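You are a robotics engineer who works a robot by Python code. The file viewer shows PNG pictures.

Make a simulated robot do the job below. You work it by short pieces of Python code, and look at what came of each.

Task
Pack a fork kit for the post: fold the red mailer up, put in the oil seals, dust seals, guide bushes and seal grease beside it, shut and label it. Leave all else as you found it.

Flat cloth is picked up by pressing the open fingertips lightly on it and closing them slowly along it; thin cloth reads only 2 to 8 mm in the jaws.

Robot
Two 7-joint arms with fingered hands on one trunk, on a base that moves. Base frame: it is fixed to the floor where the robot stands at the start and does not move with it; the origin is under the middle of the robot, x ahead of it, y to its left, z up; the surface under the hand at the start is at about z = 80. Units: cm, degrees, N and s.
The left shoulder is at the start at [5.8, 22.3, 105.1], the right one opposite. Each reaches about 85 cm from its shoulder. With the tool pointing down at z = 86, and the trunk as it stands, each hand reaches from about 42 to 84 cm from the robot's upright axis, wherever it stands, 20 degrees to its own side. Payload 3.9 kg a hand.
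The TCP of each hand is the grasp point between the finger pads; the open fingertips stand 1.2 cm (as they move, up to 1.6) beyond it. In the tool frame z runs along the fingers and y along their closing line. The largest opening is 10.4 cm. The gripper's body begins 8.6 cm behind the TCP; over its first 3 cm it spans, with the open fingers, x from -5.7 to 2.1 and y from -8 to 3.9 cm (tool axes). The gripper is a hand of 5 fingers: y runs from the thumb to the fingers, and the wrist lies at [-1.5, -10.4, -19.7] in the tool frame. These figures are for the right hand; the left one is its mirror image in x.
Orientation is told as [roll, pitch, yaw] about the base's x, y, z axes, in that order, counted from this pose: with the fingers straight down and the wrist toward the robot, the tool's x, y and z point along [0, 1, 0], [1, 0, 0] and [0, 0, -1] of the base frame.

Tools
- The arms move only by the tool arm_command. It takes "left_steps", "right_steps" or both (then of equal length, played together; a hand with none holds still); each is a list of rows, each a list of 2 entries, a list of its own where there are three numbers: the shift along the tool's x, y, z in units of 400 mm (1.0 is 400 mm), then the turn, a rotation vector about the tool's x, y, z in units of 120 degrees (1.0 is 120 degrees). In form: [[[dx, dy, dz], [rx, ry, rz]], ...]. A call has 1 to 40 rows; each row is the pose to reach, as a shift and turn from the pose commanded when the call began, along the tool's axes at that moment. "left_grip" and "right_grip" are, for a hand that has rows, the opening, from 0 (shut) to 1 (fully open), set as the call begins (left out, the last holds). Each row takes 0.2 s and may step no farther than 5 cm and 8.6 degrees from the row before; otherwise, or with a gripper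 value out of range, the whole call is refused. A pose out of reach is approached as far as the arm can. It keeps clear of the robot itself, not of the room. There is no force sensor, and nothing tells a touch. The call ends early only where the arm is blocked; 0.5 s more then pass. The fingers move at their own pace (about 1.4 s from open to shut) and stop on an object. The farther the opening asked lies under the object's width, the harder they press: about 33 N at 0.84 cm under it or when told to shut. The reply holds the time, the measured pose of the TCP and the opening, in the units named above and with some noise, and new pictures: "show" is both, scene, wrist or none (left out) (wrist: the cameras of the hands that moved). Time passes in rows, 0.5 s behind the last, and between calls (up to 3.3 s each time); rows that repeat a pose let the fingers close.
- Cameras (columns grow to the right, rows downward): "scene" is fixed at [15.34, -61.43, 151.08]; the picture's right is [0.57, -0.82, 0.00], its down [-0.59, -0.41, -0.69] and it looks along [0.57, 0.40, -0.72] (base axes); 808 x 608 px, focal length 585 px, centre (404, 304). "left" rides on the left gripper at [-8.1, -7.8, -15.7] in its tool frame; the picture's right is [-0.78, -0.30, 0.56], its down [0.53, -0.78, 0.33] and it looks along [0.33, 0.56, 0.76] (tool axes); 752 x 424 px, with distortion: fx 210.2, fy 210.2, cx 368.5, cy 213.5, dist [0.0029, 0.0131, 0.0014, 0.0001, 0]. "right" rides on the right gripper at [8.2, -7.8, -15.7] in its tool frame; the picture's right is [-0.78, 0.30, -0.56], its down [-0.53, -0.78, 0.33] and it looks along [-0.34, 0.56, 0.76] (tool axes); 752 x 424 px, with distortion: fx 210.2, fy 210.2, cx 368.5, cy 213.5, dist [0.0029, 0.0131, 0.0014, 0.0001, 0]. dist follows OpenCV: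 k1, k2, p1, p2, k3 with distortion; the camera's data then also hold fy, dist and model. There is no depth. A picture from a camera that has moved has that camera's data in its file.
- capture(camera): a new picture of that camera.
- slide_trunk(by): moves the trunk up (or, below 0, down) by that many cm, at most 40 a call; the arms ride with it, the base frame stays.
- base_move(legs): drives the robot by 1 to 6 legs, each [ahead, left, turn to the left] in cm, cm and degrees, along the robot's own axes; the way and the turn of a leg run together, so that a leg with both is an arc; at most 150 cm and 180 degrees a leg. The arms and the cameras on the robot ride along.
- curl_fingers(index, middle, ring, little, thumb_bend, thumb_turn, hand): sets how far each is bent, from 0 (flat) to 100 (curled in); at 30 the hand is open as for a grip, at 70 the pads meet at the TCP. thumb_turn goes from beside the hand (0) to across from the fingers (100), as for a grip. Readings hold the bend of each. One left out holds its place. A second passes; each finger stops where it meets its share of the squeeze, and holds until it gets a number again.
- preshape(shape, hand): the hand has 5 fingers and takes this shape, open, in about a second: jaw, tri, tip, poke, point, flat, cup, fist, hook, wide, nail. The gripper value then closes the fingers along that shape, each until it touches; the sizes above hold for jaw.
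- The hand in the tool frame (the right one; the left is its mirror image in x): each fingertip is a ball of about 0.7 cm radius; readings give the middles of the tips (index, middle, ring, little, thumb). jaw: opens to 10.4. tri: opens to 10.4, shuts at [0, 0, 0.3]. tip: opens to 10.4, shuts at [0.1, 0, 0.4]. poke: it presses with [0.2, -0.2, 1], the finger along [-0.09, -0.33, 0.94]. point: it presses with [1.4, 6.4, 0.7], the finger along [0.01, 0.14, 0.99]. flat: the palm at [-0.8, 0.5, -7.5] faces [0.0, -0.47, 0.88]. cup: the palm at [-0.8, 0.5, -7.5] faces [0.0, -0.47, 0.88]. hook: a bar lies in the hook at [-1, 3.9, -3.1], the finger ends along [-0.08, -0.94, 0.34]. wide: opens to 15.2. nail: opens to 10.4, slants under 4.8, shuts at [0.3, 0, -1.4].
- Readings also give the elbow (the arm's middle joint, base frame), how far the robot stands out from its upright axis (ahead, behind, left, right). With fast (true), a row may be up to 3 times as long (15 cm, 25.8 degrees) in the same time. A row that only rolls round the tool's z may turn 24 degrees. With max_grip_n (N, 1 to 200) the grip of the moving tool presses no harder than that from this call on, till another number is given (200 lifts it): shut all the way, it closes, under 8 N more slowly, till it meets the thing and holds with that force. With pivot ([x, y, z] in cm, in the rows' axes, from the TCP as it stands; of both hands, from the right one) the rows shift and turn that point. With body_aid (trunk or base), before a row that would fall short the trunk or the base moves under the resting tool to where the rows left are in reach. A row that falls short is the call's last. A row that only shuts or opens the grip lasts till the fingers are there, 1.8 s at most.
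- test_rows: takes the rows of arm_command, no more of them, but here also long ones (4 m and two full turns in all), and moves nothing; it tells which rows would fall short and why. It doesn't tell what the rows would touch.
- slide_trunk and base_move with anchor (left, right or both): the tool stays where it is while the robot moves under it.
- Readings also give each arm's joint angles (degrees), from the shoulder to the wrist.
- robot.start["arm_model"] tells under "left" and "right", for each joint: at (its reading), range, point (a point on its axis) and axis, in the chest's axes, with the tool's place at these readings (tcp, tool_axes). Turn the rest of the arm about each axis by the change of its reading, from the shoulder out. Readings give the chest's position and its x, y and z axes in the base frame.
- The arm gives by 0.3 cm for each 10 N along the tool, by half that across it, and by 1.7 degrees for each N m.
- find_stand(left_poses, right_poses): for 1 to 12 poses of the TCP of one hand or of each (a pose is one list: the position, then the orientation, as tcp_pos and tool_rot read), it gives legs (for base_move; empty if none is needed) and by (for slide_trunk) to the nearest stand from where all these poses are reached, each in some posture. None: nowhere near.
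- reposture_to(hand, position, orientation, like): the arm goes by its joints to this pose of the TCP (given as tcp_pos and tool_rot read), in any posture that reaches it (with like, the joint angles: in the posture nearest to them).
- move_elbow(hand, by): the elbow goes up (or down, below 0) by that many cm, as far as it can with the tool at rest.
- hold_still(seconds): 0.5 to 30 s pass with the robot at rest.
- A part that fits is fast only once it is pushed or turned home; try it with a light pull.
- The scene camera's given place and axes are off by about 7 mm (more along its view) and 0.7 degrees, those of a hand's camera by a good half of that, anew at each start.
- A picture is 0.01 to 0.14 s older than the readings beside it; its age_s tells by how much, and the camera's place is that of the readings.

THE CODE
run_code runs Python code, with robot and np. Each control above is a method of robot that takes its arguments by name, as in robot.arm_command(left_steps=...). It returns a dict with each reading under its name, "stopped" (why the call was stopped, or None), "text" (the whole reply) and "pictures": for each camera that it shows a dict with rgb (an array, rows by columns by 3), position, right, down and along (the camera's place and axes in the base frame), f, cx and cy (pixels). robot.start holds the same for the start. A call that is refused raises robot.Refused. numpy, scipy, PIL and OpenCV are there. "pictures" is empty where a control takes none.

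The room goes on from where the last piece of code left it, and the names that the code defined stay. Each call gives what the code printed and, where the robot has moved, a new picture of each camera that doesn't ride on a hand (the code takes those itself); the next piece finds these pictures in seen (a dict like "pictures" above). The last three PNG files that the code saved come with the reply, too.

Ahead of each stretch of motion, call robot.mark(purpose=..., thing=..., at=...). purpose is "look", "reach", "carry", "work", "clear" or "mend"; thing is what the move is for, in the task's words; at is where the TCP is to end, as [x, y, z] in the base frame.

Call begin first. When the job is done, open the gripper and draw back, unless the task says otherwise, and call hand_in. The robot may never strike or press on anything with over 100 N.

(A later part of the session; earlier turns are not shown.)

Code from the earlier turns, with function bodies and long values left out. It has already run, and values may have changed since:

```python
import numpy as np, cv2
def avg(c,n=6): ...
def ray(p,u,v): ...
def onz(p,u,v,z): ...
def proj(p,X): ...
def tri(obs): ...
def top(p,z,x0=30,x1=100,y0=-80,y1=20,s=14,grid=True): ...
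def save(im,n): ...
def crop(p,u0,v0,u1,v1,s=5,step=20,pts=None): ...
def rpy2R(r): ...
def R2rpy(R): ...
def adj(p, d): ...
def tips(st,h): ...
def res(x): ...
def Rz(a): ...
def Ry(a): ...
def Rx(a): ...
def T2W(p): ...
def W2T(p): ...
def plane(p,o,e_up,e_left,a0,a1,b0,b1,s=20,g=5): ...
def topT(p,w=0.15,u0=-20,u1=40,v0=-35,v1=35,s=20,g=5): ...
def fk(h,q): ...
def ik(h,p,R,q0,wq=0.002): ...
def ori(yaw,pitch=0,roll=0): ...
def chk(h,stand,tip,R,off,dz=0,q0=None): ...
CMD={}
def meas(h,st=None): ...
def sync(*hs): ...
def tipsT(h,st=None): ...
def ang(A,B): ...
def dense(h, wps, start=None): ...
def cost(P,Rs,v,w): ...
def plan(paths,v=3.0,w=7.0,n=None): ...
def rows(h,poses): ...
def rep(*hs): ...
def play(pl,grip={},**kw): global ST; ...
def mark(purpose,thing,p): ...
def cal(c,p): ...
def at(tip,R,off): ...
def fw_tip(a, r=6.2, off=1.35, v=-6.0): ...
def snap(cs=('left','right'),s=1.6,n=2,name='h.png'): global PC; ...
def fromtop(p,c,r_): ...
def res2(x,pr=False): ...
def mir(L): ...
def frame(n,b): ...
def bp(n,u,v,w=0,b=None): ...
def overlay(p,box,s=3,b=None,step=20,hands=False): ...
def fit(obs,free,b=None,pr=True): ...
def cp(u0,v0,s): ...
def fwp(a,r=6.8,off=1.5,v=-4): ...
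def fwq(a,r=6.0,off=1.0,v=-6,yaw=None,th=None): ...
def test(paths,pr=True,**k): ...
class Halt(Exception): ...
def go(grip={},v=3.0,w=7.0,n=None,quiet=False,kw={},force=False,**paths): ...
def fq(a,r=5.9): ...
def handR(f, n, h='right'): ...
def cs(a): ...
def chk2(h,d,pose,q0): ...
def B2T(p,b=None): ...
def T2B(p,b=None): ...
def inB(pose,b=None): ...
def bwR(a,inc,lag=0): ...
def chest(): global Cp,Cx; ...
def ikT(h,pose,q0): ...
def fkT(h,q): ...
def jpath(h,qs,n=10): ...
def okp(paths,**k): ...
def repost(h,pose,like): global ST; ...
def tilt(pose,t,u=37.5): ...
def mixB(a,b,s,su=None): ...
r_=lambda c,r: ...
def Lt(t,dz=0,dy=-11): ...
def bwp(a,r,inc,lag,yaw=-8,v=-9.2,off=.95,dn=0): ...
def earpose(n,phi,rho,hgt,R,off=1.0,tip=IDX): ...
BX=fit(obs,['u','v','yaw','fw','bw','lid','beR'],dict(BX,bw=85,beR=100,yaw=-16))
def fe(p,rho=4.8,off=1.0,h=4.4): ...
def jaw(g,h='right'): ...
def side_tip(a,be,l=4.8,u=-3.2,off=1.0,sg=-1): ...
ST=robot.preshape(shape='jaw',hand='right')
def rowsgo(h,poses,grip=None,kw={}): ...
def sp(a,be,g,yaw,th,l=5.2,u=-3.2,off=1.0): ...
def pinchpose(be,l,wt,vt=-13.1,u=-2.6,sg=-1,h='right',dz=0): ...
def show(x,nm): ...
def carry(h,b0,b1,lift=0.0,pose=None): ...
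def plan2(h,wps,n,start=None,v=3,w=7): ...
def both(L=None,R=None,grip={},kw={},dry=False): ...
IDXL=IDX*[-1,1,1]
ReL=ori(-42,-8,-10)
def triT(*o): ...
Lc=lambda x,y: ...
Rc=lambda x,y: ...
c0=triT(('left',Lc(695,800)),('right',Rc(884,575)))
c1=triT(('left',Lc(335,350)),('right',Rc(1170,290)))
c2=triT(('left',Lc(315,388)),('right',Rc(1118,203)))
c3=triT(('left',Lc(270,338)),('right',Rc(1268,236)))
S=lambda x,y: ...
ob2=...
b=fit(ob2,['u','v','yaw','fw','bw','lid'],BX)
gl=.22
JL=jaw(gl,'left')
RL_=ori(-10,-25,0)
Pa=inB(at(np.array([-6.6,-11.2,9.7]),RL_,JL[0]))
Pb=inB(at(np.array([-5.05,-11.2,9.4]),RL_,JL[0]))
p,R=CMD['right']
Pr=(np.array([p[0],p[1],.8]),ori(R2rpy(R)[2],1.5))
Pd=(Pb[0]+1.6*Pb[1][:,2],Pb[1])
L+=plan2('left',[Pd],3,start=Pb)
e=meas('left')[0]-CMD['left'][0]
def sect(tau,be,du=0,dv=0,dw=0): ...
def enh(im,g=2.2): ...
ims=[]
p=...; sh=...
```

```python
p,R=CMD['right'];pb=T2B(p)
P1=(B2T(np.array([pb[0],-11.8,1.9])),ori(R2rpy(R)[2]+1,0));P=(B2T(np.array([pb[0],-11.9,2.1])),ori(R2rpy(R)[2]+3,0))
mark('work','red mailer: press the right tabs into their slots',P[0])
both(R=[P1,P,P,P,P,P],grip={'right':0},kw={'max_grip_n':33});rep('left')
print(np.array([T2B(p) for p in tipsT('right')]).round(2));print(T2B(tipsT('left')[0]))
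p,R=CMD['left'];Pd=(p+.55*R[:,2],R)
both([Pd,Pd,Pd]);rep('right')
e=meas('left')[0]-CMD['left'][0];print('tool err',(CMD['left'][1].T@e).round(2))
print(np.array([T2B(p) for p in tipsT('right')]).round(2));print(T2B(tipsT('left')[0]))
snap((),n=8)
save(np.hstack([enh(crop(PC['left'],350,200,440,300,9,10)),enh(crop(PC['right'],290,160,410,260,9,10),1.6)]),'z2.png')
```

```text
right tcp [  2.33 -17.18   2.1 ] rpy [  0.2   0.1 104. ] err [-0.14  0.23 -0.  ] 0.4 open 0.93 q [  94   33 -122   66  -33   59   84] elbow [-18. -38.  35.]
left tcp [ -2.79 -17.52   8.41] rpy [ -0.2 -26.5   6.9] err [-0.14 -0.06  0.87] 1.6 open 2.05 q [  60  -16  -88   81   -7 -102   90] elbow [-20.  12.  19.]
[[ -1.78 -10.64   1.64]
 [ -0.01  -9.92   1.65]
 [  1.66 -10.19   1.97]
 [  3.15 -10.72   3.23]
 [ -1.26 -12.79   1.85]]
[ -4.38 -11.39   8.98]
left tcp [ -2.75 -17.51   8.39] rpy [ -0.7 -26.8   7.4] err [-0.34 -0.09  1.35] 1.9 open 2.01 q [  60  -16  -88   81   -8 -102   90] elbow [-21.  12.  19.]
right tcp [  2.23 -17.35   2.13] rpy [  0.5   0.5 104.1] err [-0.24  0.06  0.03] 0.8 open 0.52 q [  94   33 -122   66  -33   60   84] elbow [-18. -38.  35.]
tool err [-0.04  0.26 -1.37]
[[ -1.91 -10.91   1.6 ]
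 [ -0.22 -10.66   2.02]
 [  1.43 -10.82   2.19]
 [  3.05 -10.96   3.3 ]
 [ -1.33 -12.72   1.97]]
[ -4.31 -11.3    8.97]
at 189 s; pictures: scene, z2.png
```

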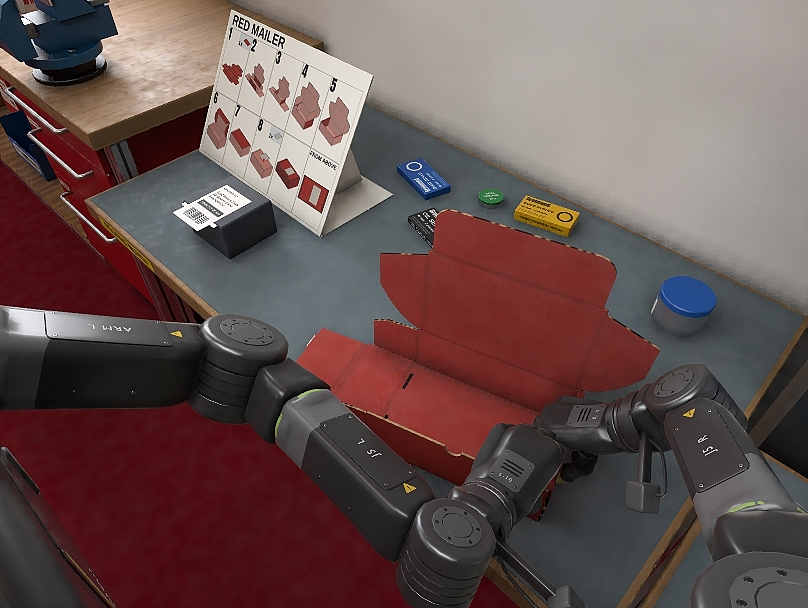

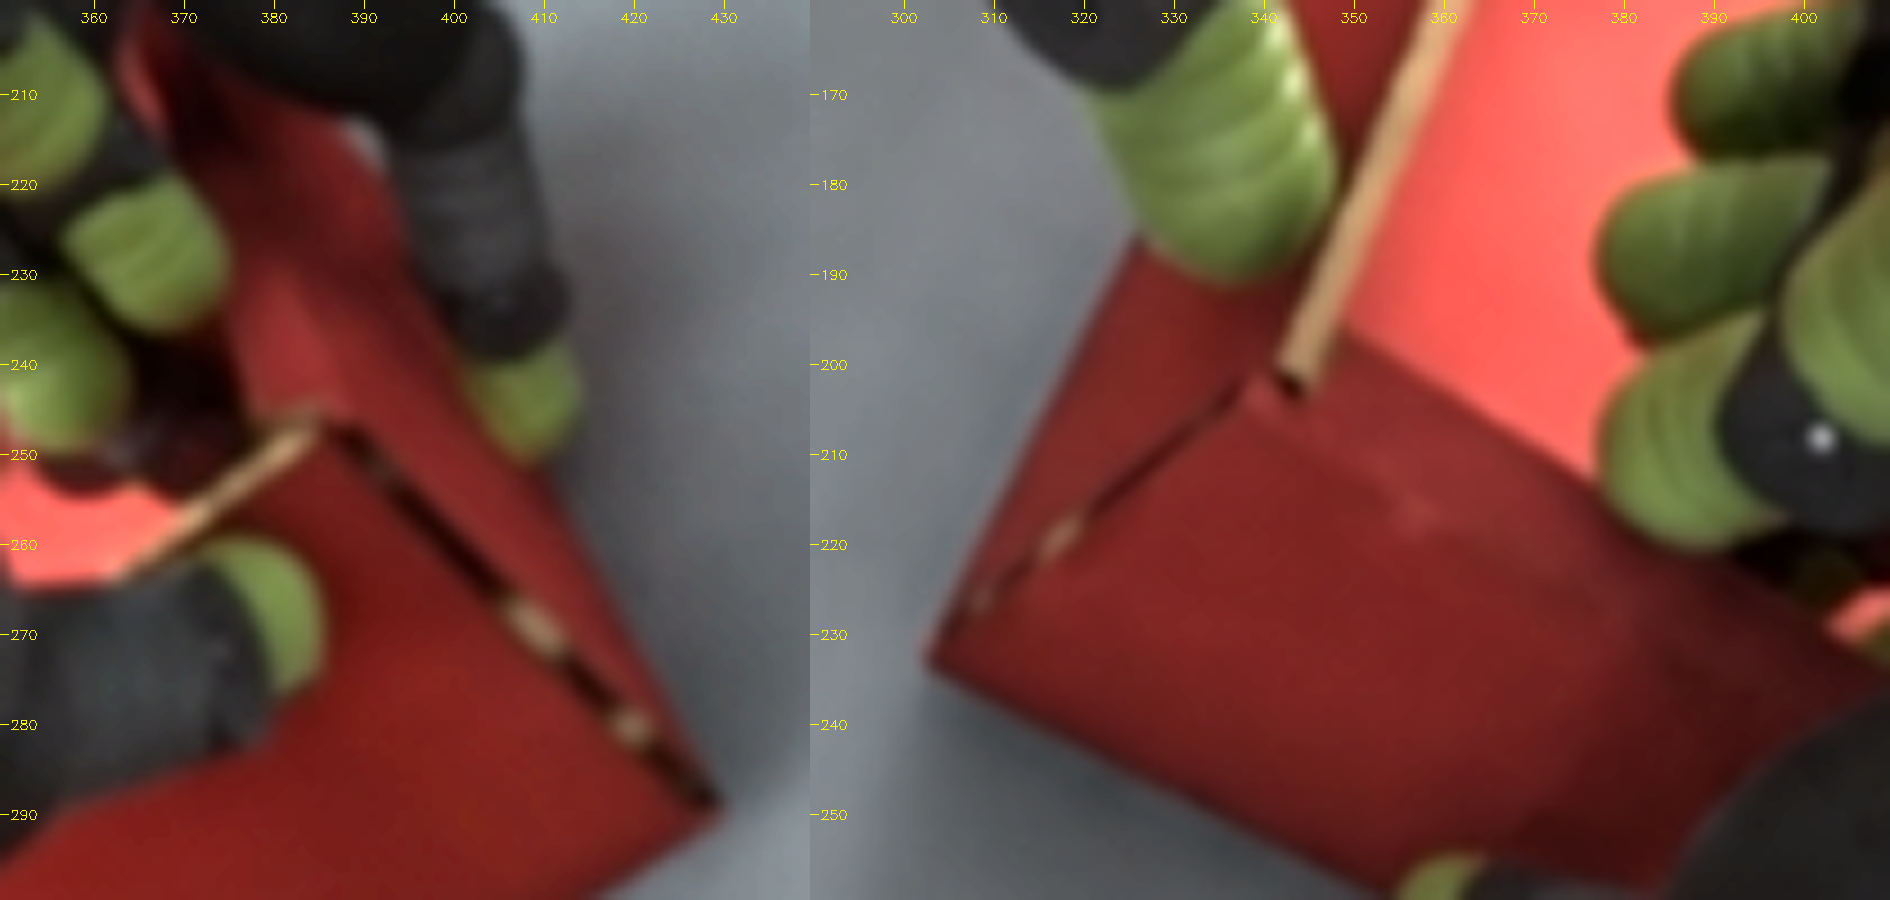

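```python
p,R=CMD['right'];Pr=(p+Rz(BX['yaw'])@np.array([0,.5,.5]),R)
mark('clear','red mailer: let the right wall go',Pr[0])
both(R=plan2('right',[Pr],3),grip={'right':.45},kw={'max_grip_n':200});rep('left')
print(T2B(tipsT('left')[0]))
snap((),n=8)
save(np.hstack([enh(crop(PC['left'],340,200,440,300,9,10)),enh(crop(PC['right'],300,170,420,270,9,10),1.6)]),'z2.png')
```

```text
right tcp [  2.06 -16.98   2.58] rpy [  0.6   0.3 104. ] err [-0.27 -0.04 -0.02] 0.8 open 3.89 q [  94   33 -122   66  -33   59   84] elbow [-18. -38.  36.]
left tcp [ -2.86 -17.56   8.35] rpy [ -0.6 -26.9   7.5] err [-0.45 -0.13  1.31] 2.0 open 2.01 q [  60  -16  -88   81   -8 -102   91] elbow [-21.  12.  19.]
[ -4.48 -11.4    8.93]
at 190 s; pictures: scene, z2.png
```

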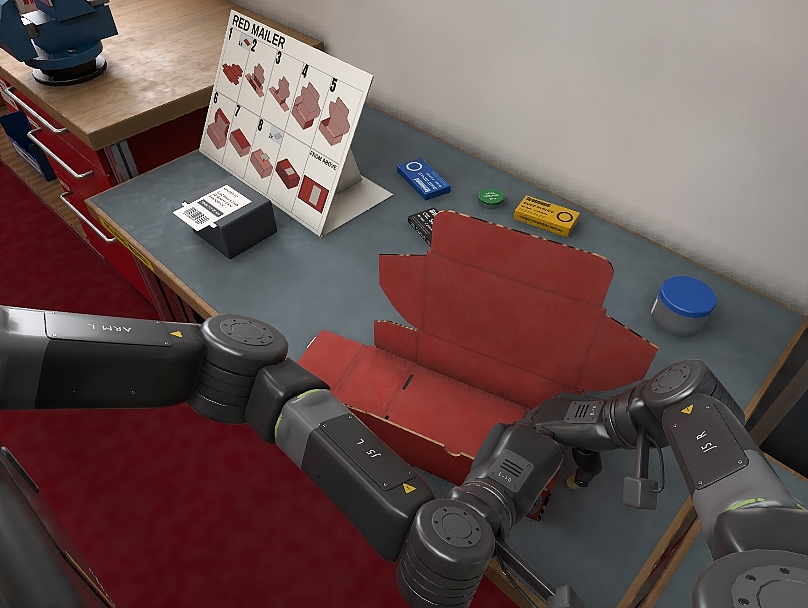

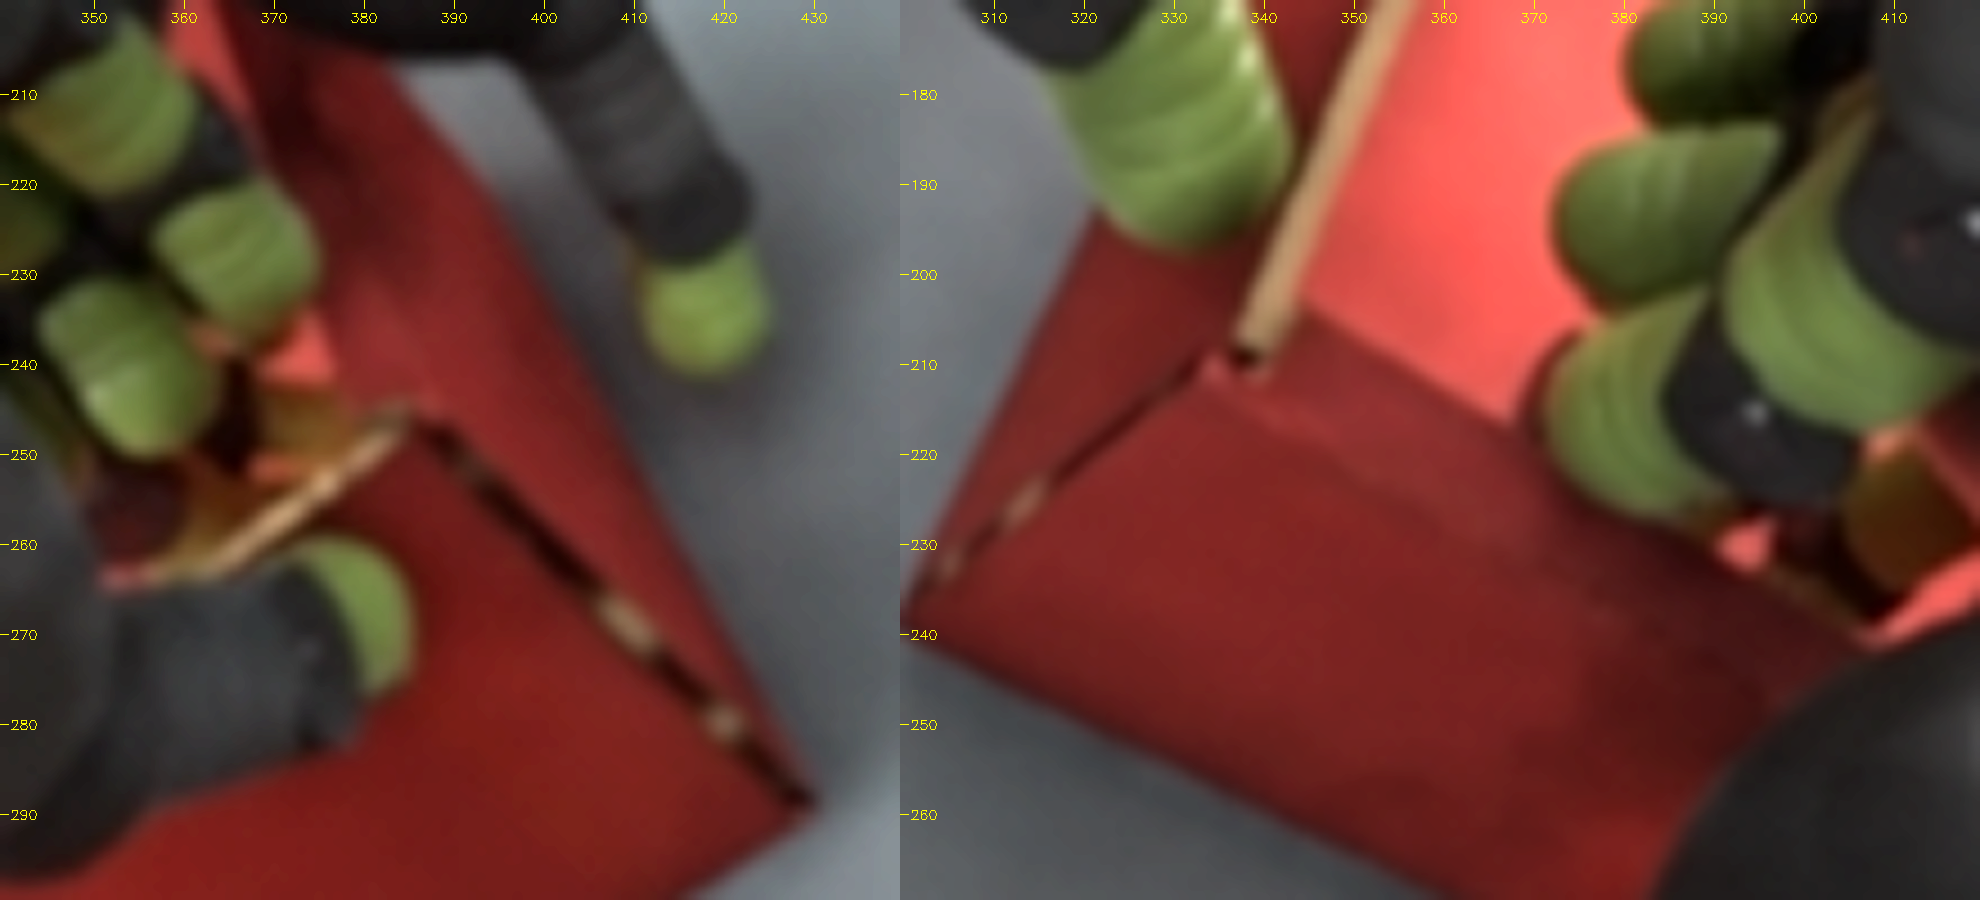

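```python
p,R=CMD['left'];Pl=(p-4.6*R[:,2]+[0,0,.6],R)
mark('clear','red mailer: let the right fold go',Pl[0])
both(plan2('left',[(p-1.6*R[:,2],R),Pl],5))
snap((),n=8)
save(np.hstack([enh(crop(PC['left'],330,200,450,310,8,10)),enh(crop(PC['right'],290,160,420,270,8,10),1.6)]),'z2.png')
save(crop(PC['scene'],460,380,640,540,6,20),'z.png')
```

```text
left tcp [ -4.26 -17.6   11.65] rpy [  0.2 -25.    7.1] err [ 0.08  0.07 -0.16] 0.2 open 2.37 q [  64  -16  -86   86   -3 -108   89] elbow [-20.  12.  21.]
at 192 s; pictures: scene, z2.png, z.png
```

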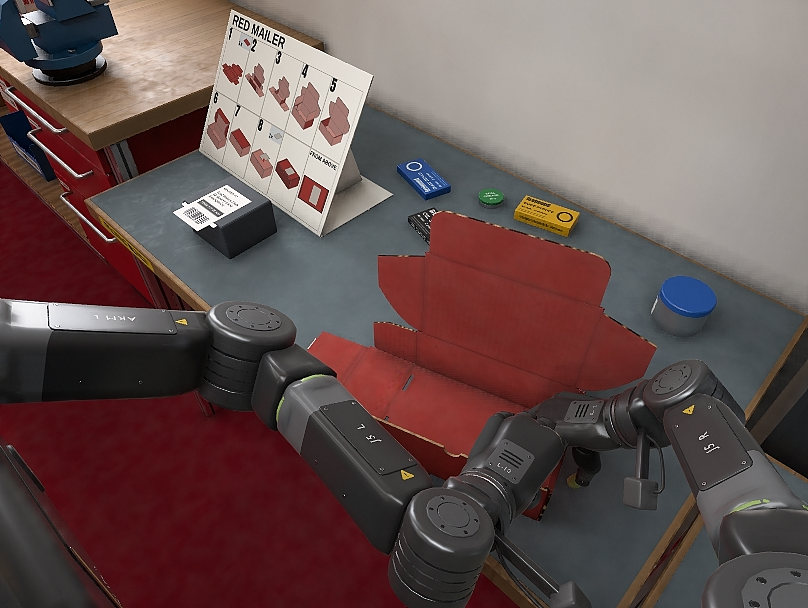

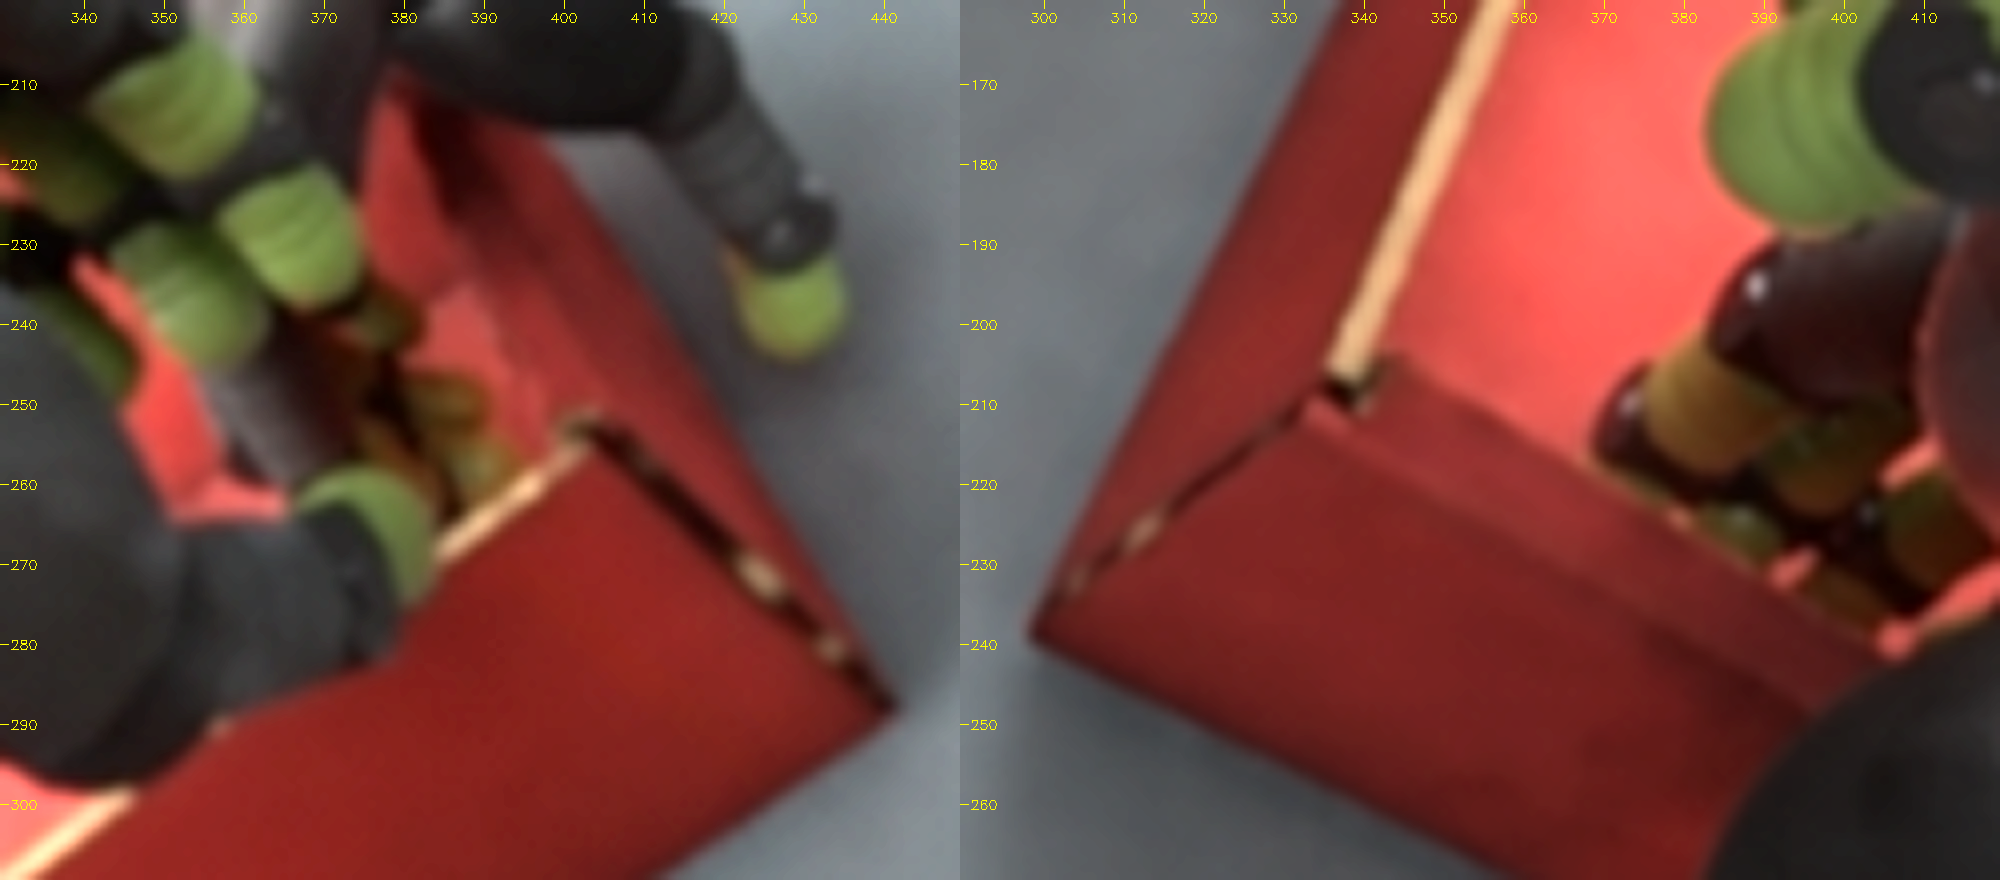

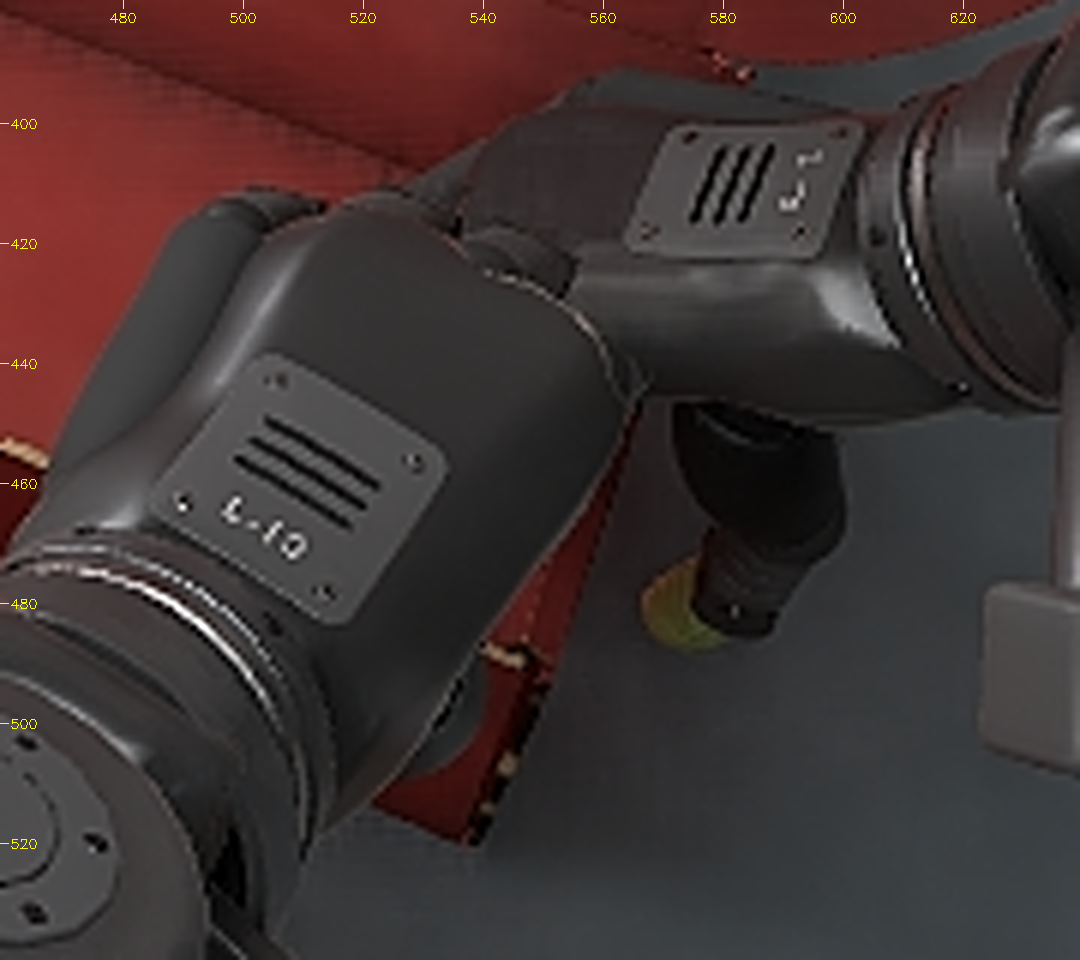

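```python
BX.update(u=0.5,v=-5.8,yaw=17.0,fw=89,bw=91,oR=90,sR=85,iR=95)
hov=inB(at(np.array([5.0,24,9.0]),ReL,IDXL))
L=plan2('left',[(np.array([-9,-9,14.]),ori(-8,-18,-1)),(np.array([-10,8,14.]),ori(-24,-8,-6)),hov],14)
p0,R0_=CMD['right']
Hh=inB((np.array([-0.6,-3.8,0.7]),ori(88)))
Rr=[CMD['right']]*2+plan2('right',[(p0+[0,0,7.3],R0_),inB((np.array([-1.2,-7.8,10.6]),ori(88))),inB((np.array([-.8,-4.,9.0]),ori(88))),inB((np.array([-.6,-3.8,3.0]),ori(88))),Hh],12)
for (p,R),(q,Q) in zip(L,Rr): print(T2B(p+R@JL[0]).round(1),T2B(q+Q@jaw(.6)[2]).round(1),T2B(q+Q@jaw(.6)[0]).round(1))
both(L,Rr,dry=True)
mark('reach','red mailer: hold its base, left hand to the back left flap',hov[0])
both(L,Rr,grip={'right':.6,'left':.8})
snap(n=4)
save(crop(PC['scene'],260,190,670,560,3,20),'z.png')
```

```text
[-7.1 -9.3 12.7] [ -1.7 -15.1   2.3] [-1.9 -7.4  2.2]
[-8.1 -6.4 13.5] [ -1.7 -15.1   2.3] [-1.9 -7.4  2.2]
[-8.7 -3.4 14.1] [ -1.7 -15.1   3.5] [-1.9 -7.4  3.4]
[-8.4 -0.2 14.2] [ -1.7 -15.1   5.6] [-1.9 -7.4  5.5]
[-7.8  2.9 14.1] [ -1.7 -15.1   7.7] [-1.9 -7.4  7.6]
[-7.2  6.1 14.1] [ -1.7 -14.9   9.8] [-1.9 -7.3  9.7]
[-6.4  9.2 14. ] [ -1.5 -12.9  10.3] [-1.8 -5.2 10.1]
[-5.7 12.3 14. ] [ -1.2 -10.8  10.3] [-1.6 -3.1 10.1]
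[-4.8 15.4 13.9] [-1.  -8.8  9.6] [-1.4 -1.1  9.5]
[-3.7 18.4 13.3] [-0.9 -7.8  7.9] [-1.2 -0.1  7.8]
[-2.4 21.2 12.1] [-0.8 -7.7  5.8] [-1.1 -0.   5.7]
[-1.  23.7 10.5] [-0.7 -7.7  3.7] [-1.1 -0.   3.6]
[ 0.4 26.1  8.7] [-0.7 -7.7  1.6] [-1.1 -0.   1.5]
[ 1.2 27.4  7.7] [-0.7 -7.7  0.4] [-1.1 -0.   0.3]
14 rows ok
left tcp [-7.77 22.5   8.08] rpy [ -9.7  -7.9 -24.9] err [-0.05  0.4   0.31] 0.3 open 8.16 q [ 55  74 -70 125  56 -38  36] elbow [-38.  54.  30.]
right tcp [ 1.03 -9.26  1.46] rpy [  0.   -0.1 104.7] err [-0.    0.35  0.76] 0.3 open 6.12 q [  93   27 -121   70  -35   52   91] elbow [-17. -35.  35.]
at 195 s; pictures: scene, h.png, z.png
```

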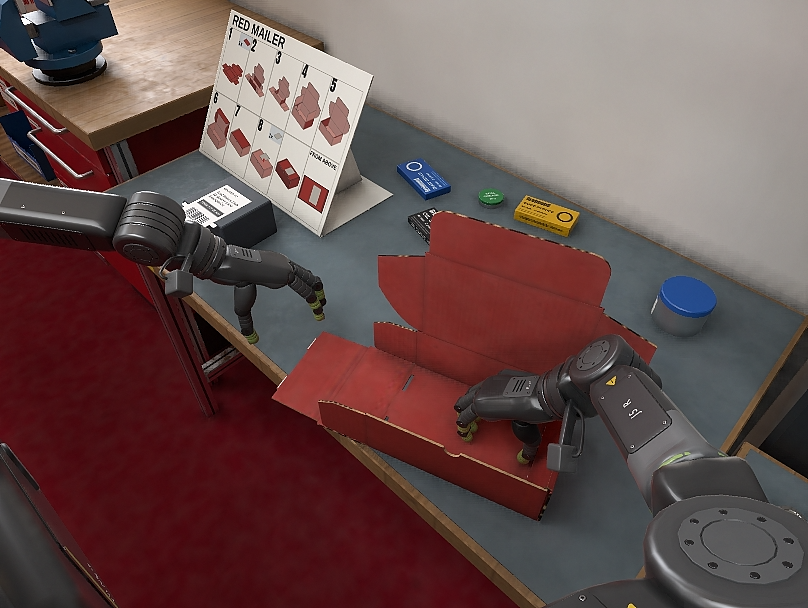

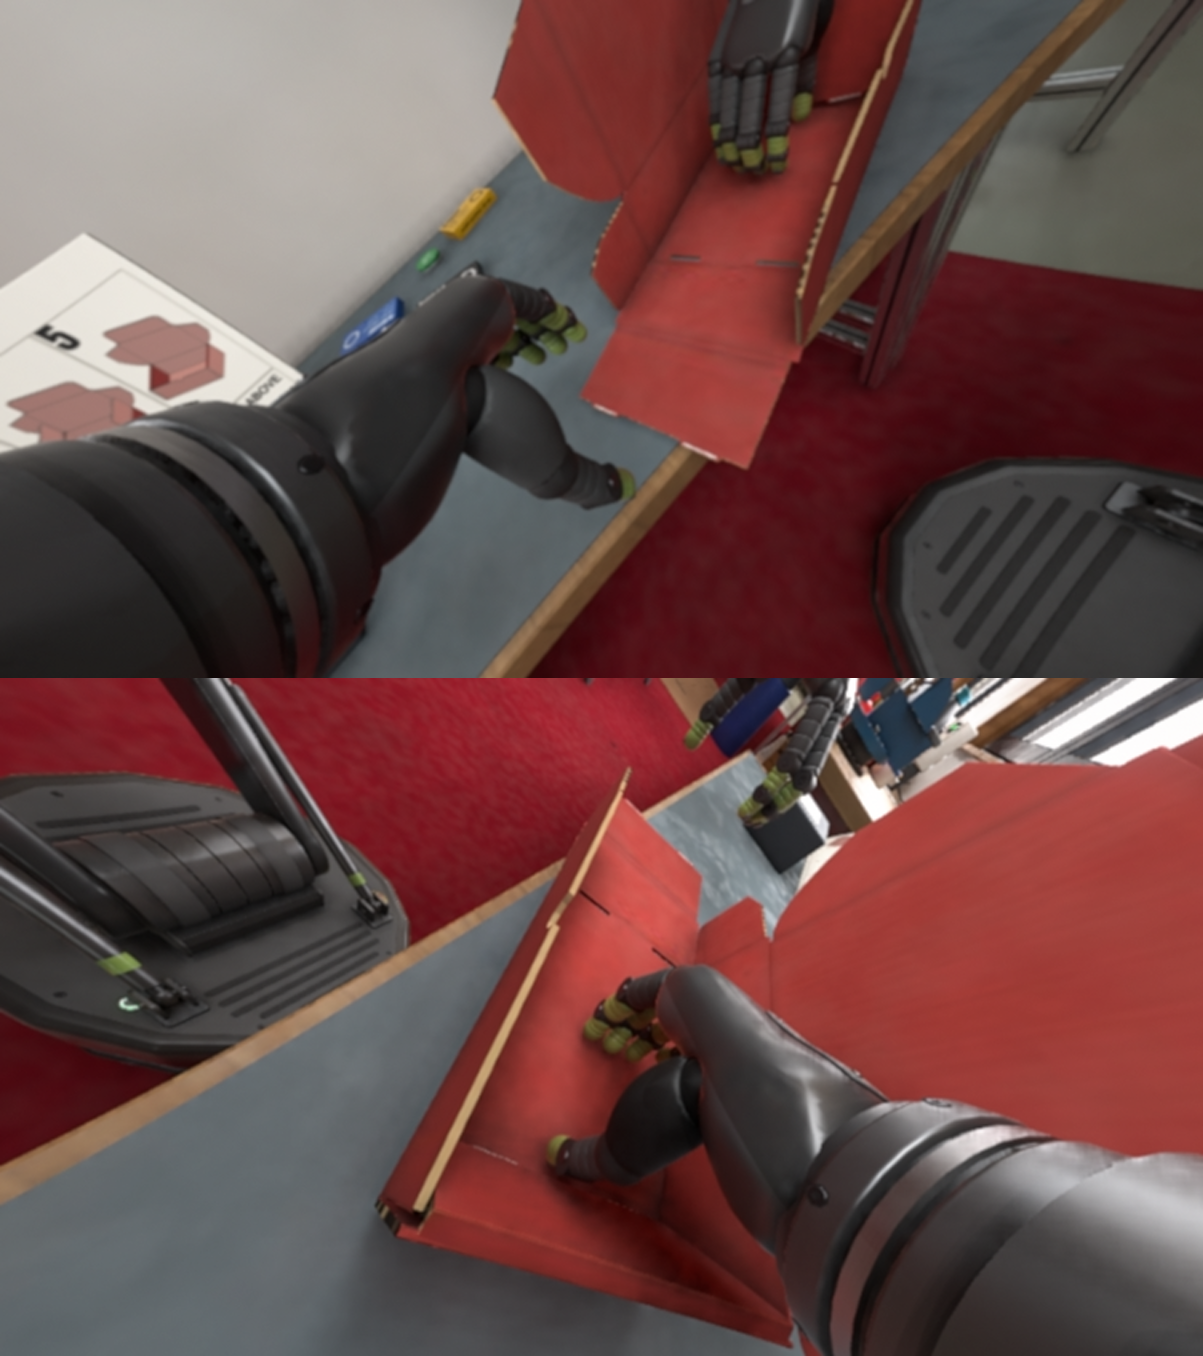

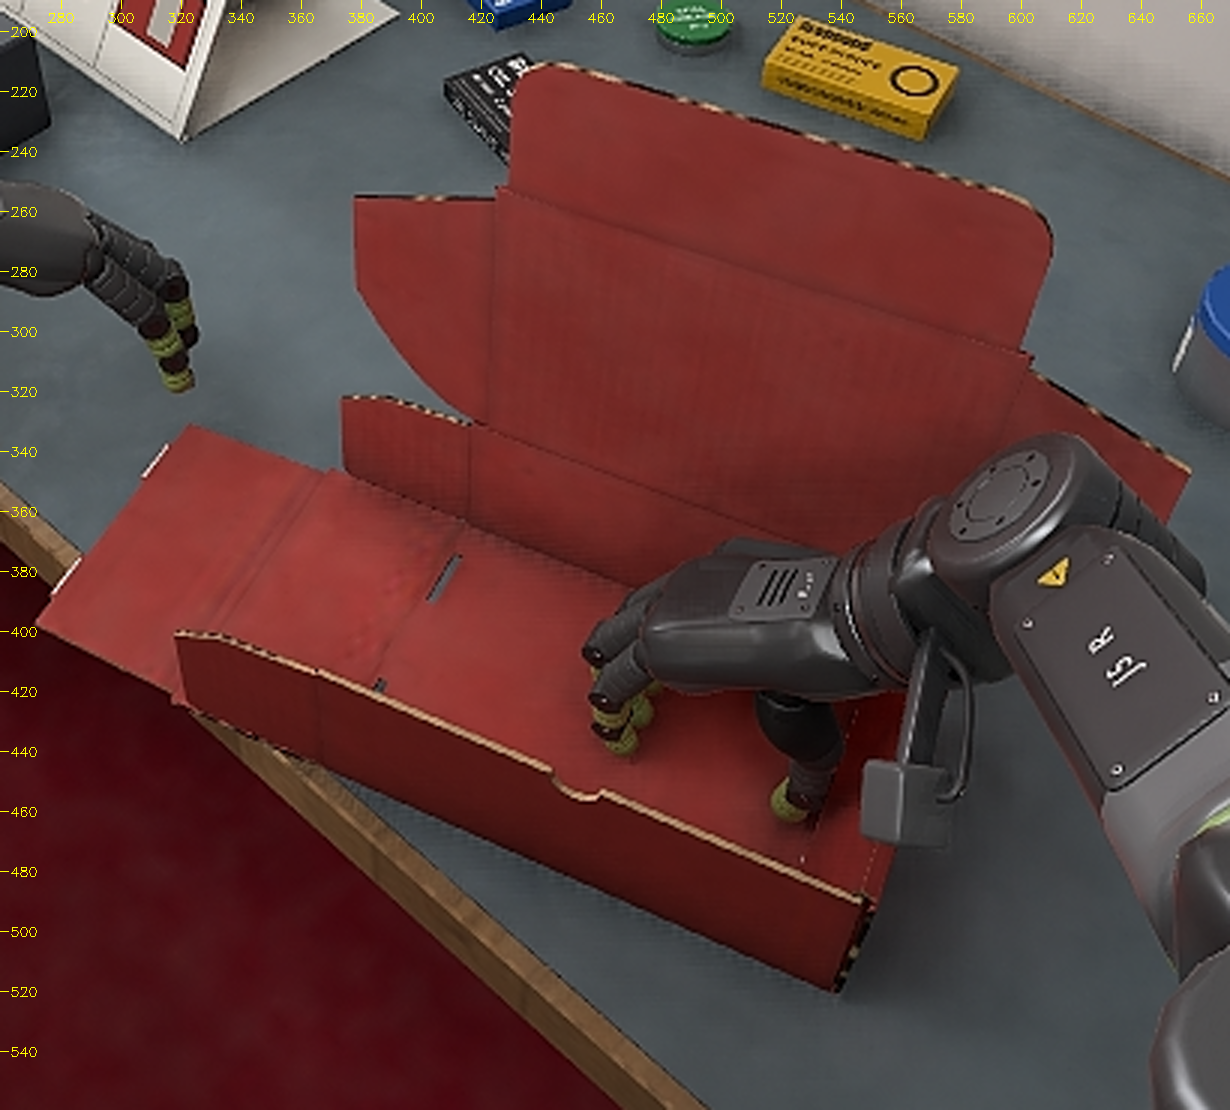

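```python
snap((),n=12)
save(enh(crop(PC['right'],225,255,505,424,6,10),1.3),'z2.png')
save(np.hstack([enh(crop(PC['left'],485,30,565,100,12,10),1.6),enh(crop(PC['left'],400,125,510,195,12,10),1.2)]),'z.png')
print(np.array([T2B(p) for p in tipsT('right')]).round(2))
```

```text
[[-0.97  0.39  1.  ]
 [ 0.74  0.32  1.17]
 [ 2.4   0.33  1.42]
 [ 3.95  0.45  2.72]
 [-0.67 -7.43  1.15]]
at 195 s; pictures: z2.png
```

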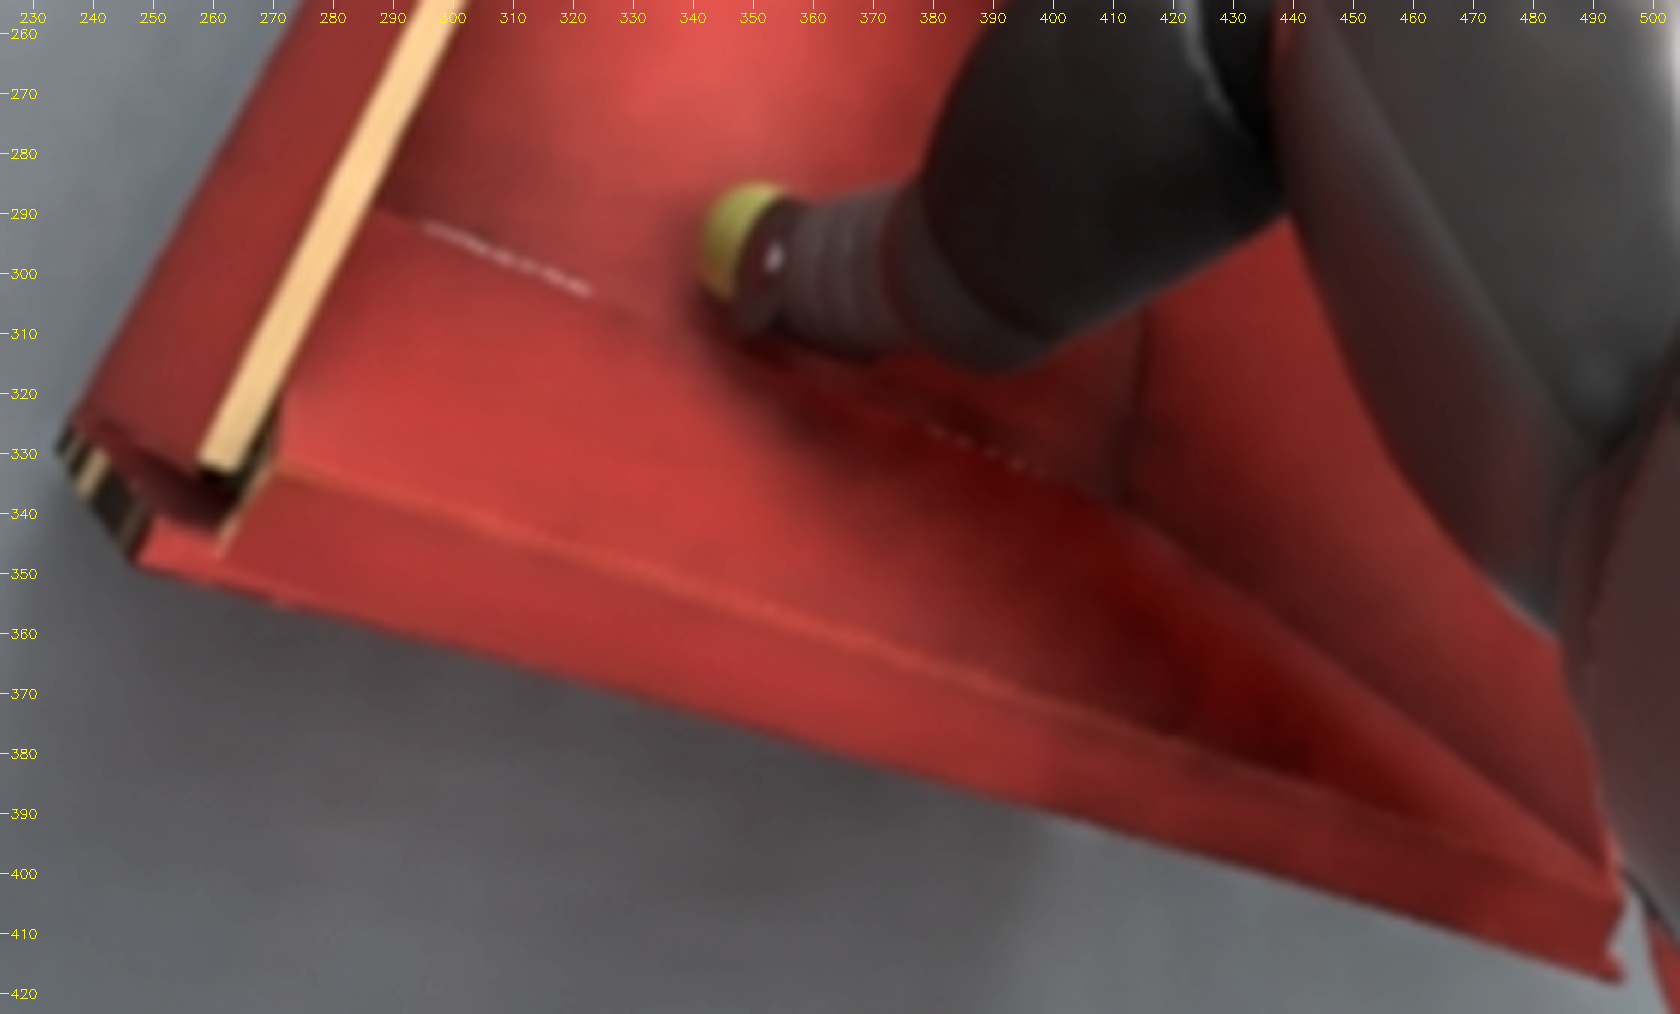

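```python
save(np.hstack([enh(crop(PC['left'],485,30,565,100,12,10),1.6),enh(crop(PC['scene'],505,420,570,490,12,10),1.6)]),'z.png')
save(enh(crop(PC['left'],350,125,530,305,6,10),1.1),'z3.png')
S=lambda x,y:(260+x/3-.5,190+y/3-.5)
ob2=[('scene','iL',-7.15,28,S(37,622)),('scene','iL',7.1,28,S(191,424)),('scene','base',4.1,11.45,S(445,578)),('scene','base',7.65,11.95,S(469,520)),('scene','oR',-7.85,-11.95,S(839,993)),
('scene','fw',-15.42,11.78,S(319,672)),('scene','feL',-13.65,19,S(175,632)),('scene','beL',13.65,19,S(342,398)),('scene','bw',15.45,11.78,S(471,423)),('scene','wiL',27.25,17.75,S(354,197)),('scene','wiR',27.25,-17.75,S(1190,471)),('scene','lid',30.35,-10.95,S(1032,354)),('scene','fw',-15.42,-11.78,S(864,901))]
b=fit(ob2,['u','v','yaw','fw','bw','lid'],BX)
Rc=lambda x,y:(225+x/6-.5,255+y/6-.5)
for nm,xy,z in [('tab a',(425,226),.5),('tab b',(592,292),.5),('tab c',(930,430),.5),('tab d',(1040,472),.5),('outer top f',(135,562),8.0),('outer top b',(1625,984),8.0),('outer bot',(58,452),.1),('apex f',(272,462),8.3),('apex b',(1622,905),8.3),('strip out f',(218,556),8.1),('fw',(220,468),7.9)]:
    print(nm,T2B(W2T(onz(PC['right'],*Rc(*xy),79.98+z)),b).round(2))
print(T2B(W2T(PC['right']['position']),b),T2B(W2T(PC['left']['position']),b))
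```

```text
{'u': 0.7, 'v': -5.8, 'yaw': 17.7, 'fw': 88.4, 'bw': 91.3, 'lid': -2.3} res [-0.3  0.9 -0.1 -0.   0.6 -0.8 -0.3  0.3 -1.2 -0.7 -0.4 -0.3  0.2 -0.1 -0.9  0.1  0.4 -0.   0.2 -0.2  1.  -0.1  0.   0.5  0.3  0.3]
tab a [-4.99 -8.54  0.5 ]
tab b [-2.55 -8.54  0.5 ]
tab c [ 3.35 -8.57  0.5 ]
tab d [ 5.59 -8.54  0.5 ]
outer top f [ -7.69 -11.83   8.  ]
outer top b [  7.63 -11.86   8.  ]
outer bot [ -7.53 -11.81   0.1 ]
apex f [ -7.27 -11.17   8.3 ]
apex b [  7.16 -11.25   8.3 ]
strip out f [ -7.28 -11.69   8.1 ]
fw [ -7.46 -11.29   7.9 ]
[ -9.43 -10.96  17.75] [-11.15  32.27  23.74]
at 195 s; pictures: z.png, z3.png
```

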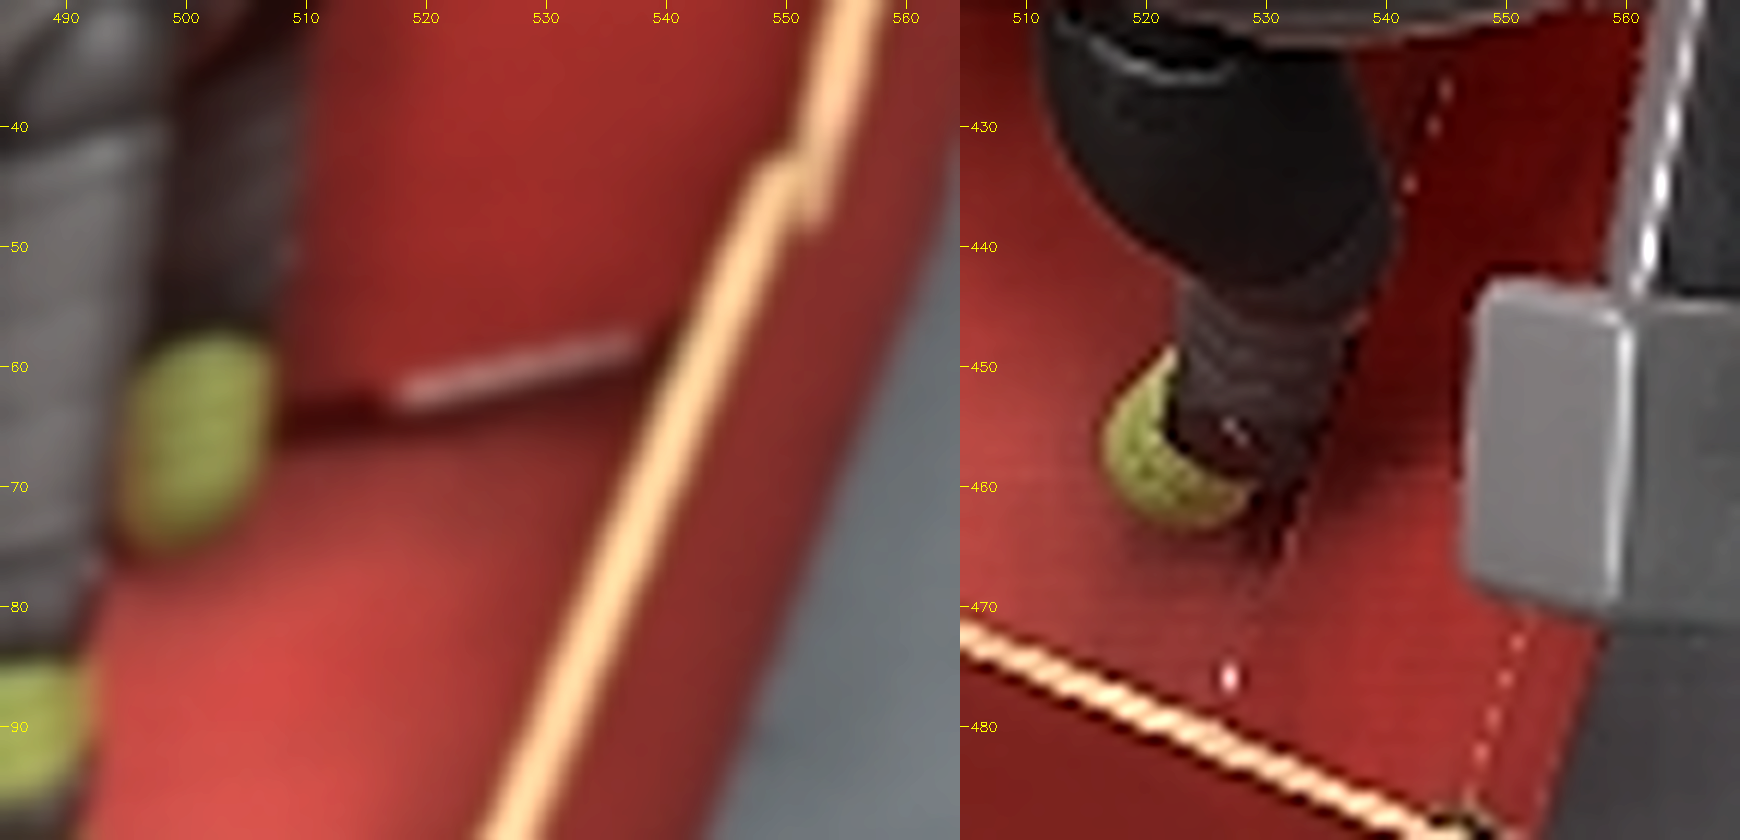

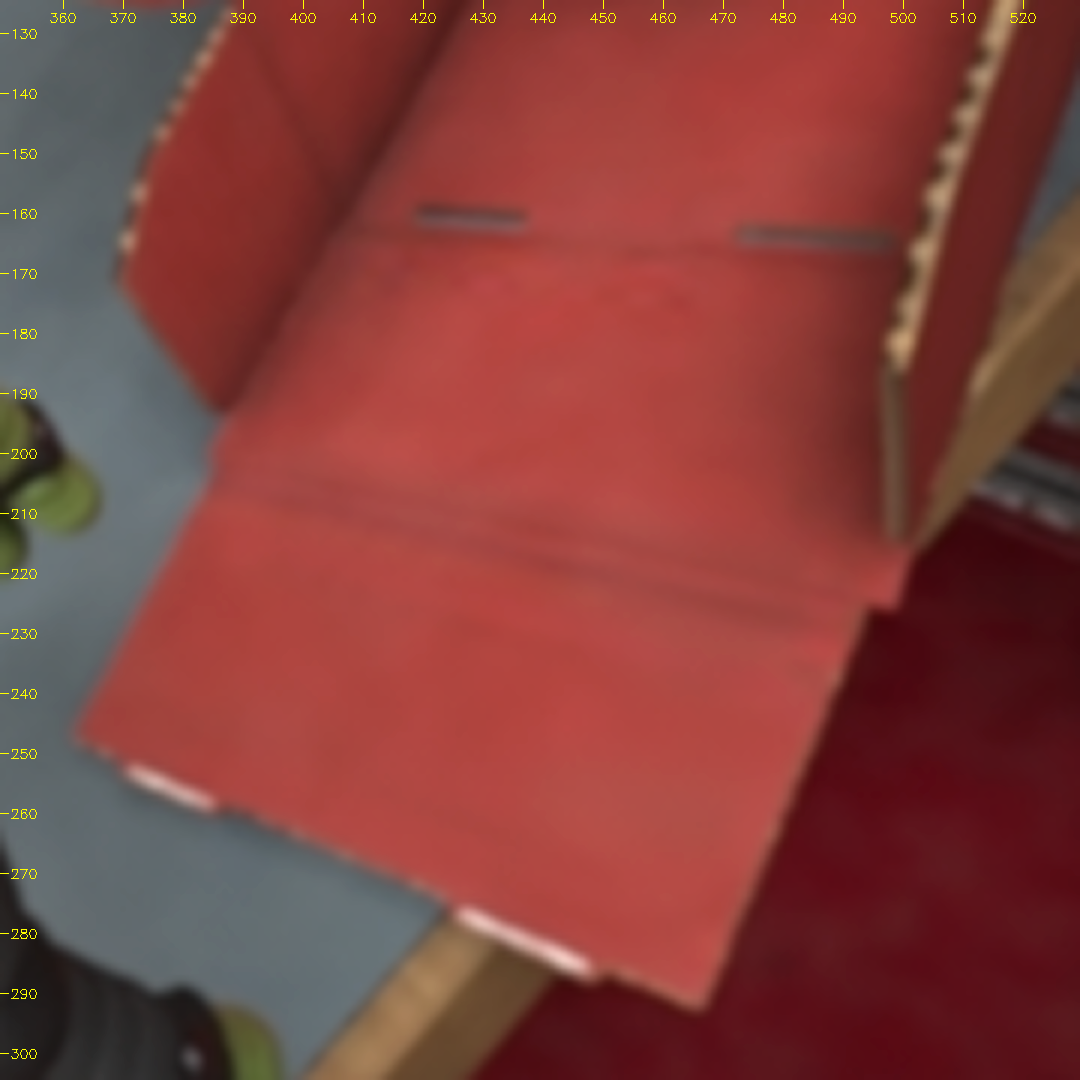

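```python
BX.update({k:float(b[k]) for k in ['u','v','yaw','fw','bw','lid']})
def rect(p,u0,u1,v0,v1,s=50,w=.22):
    U,V=np.meshgrid(np.arange(u0,u1,1/s),np.arange(v0,v1,1/s))
    Pb=np.stack([U.ravel(),V.ravel(),np.full(U.size,w)],1)
    Pt=Pb@Rz(BX['yaw']).T+[BX['u'],BX['v'],0]
    uv=proj(p,T2W(Pt)).astype(np.float32)
    return cv2.remap(p['rgb'],uv[:,0].reshape(U.shape),uv[:,1].reshape(U.shape),cv2.INTER_CUBIC)
import matplotlib
```

```text
Traceback (most recent call last):
  File "code108", line 8, in <module>
    import matplotlib
ModuleNotFoundError: No module named 'matplotlib'
at 195 s; pictures: none, as the robot has not moved
```

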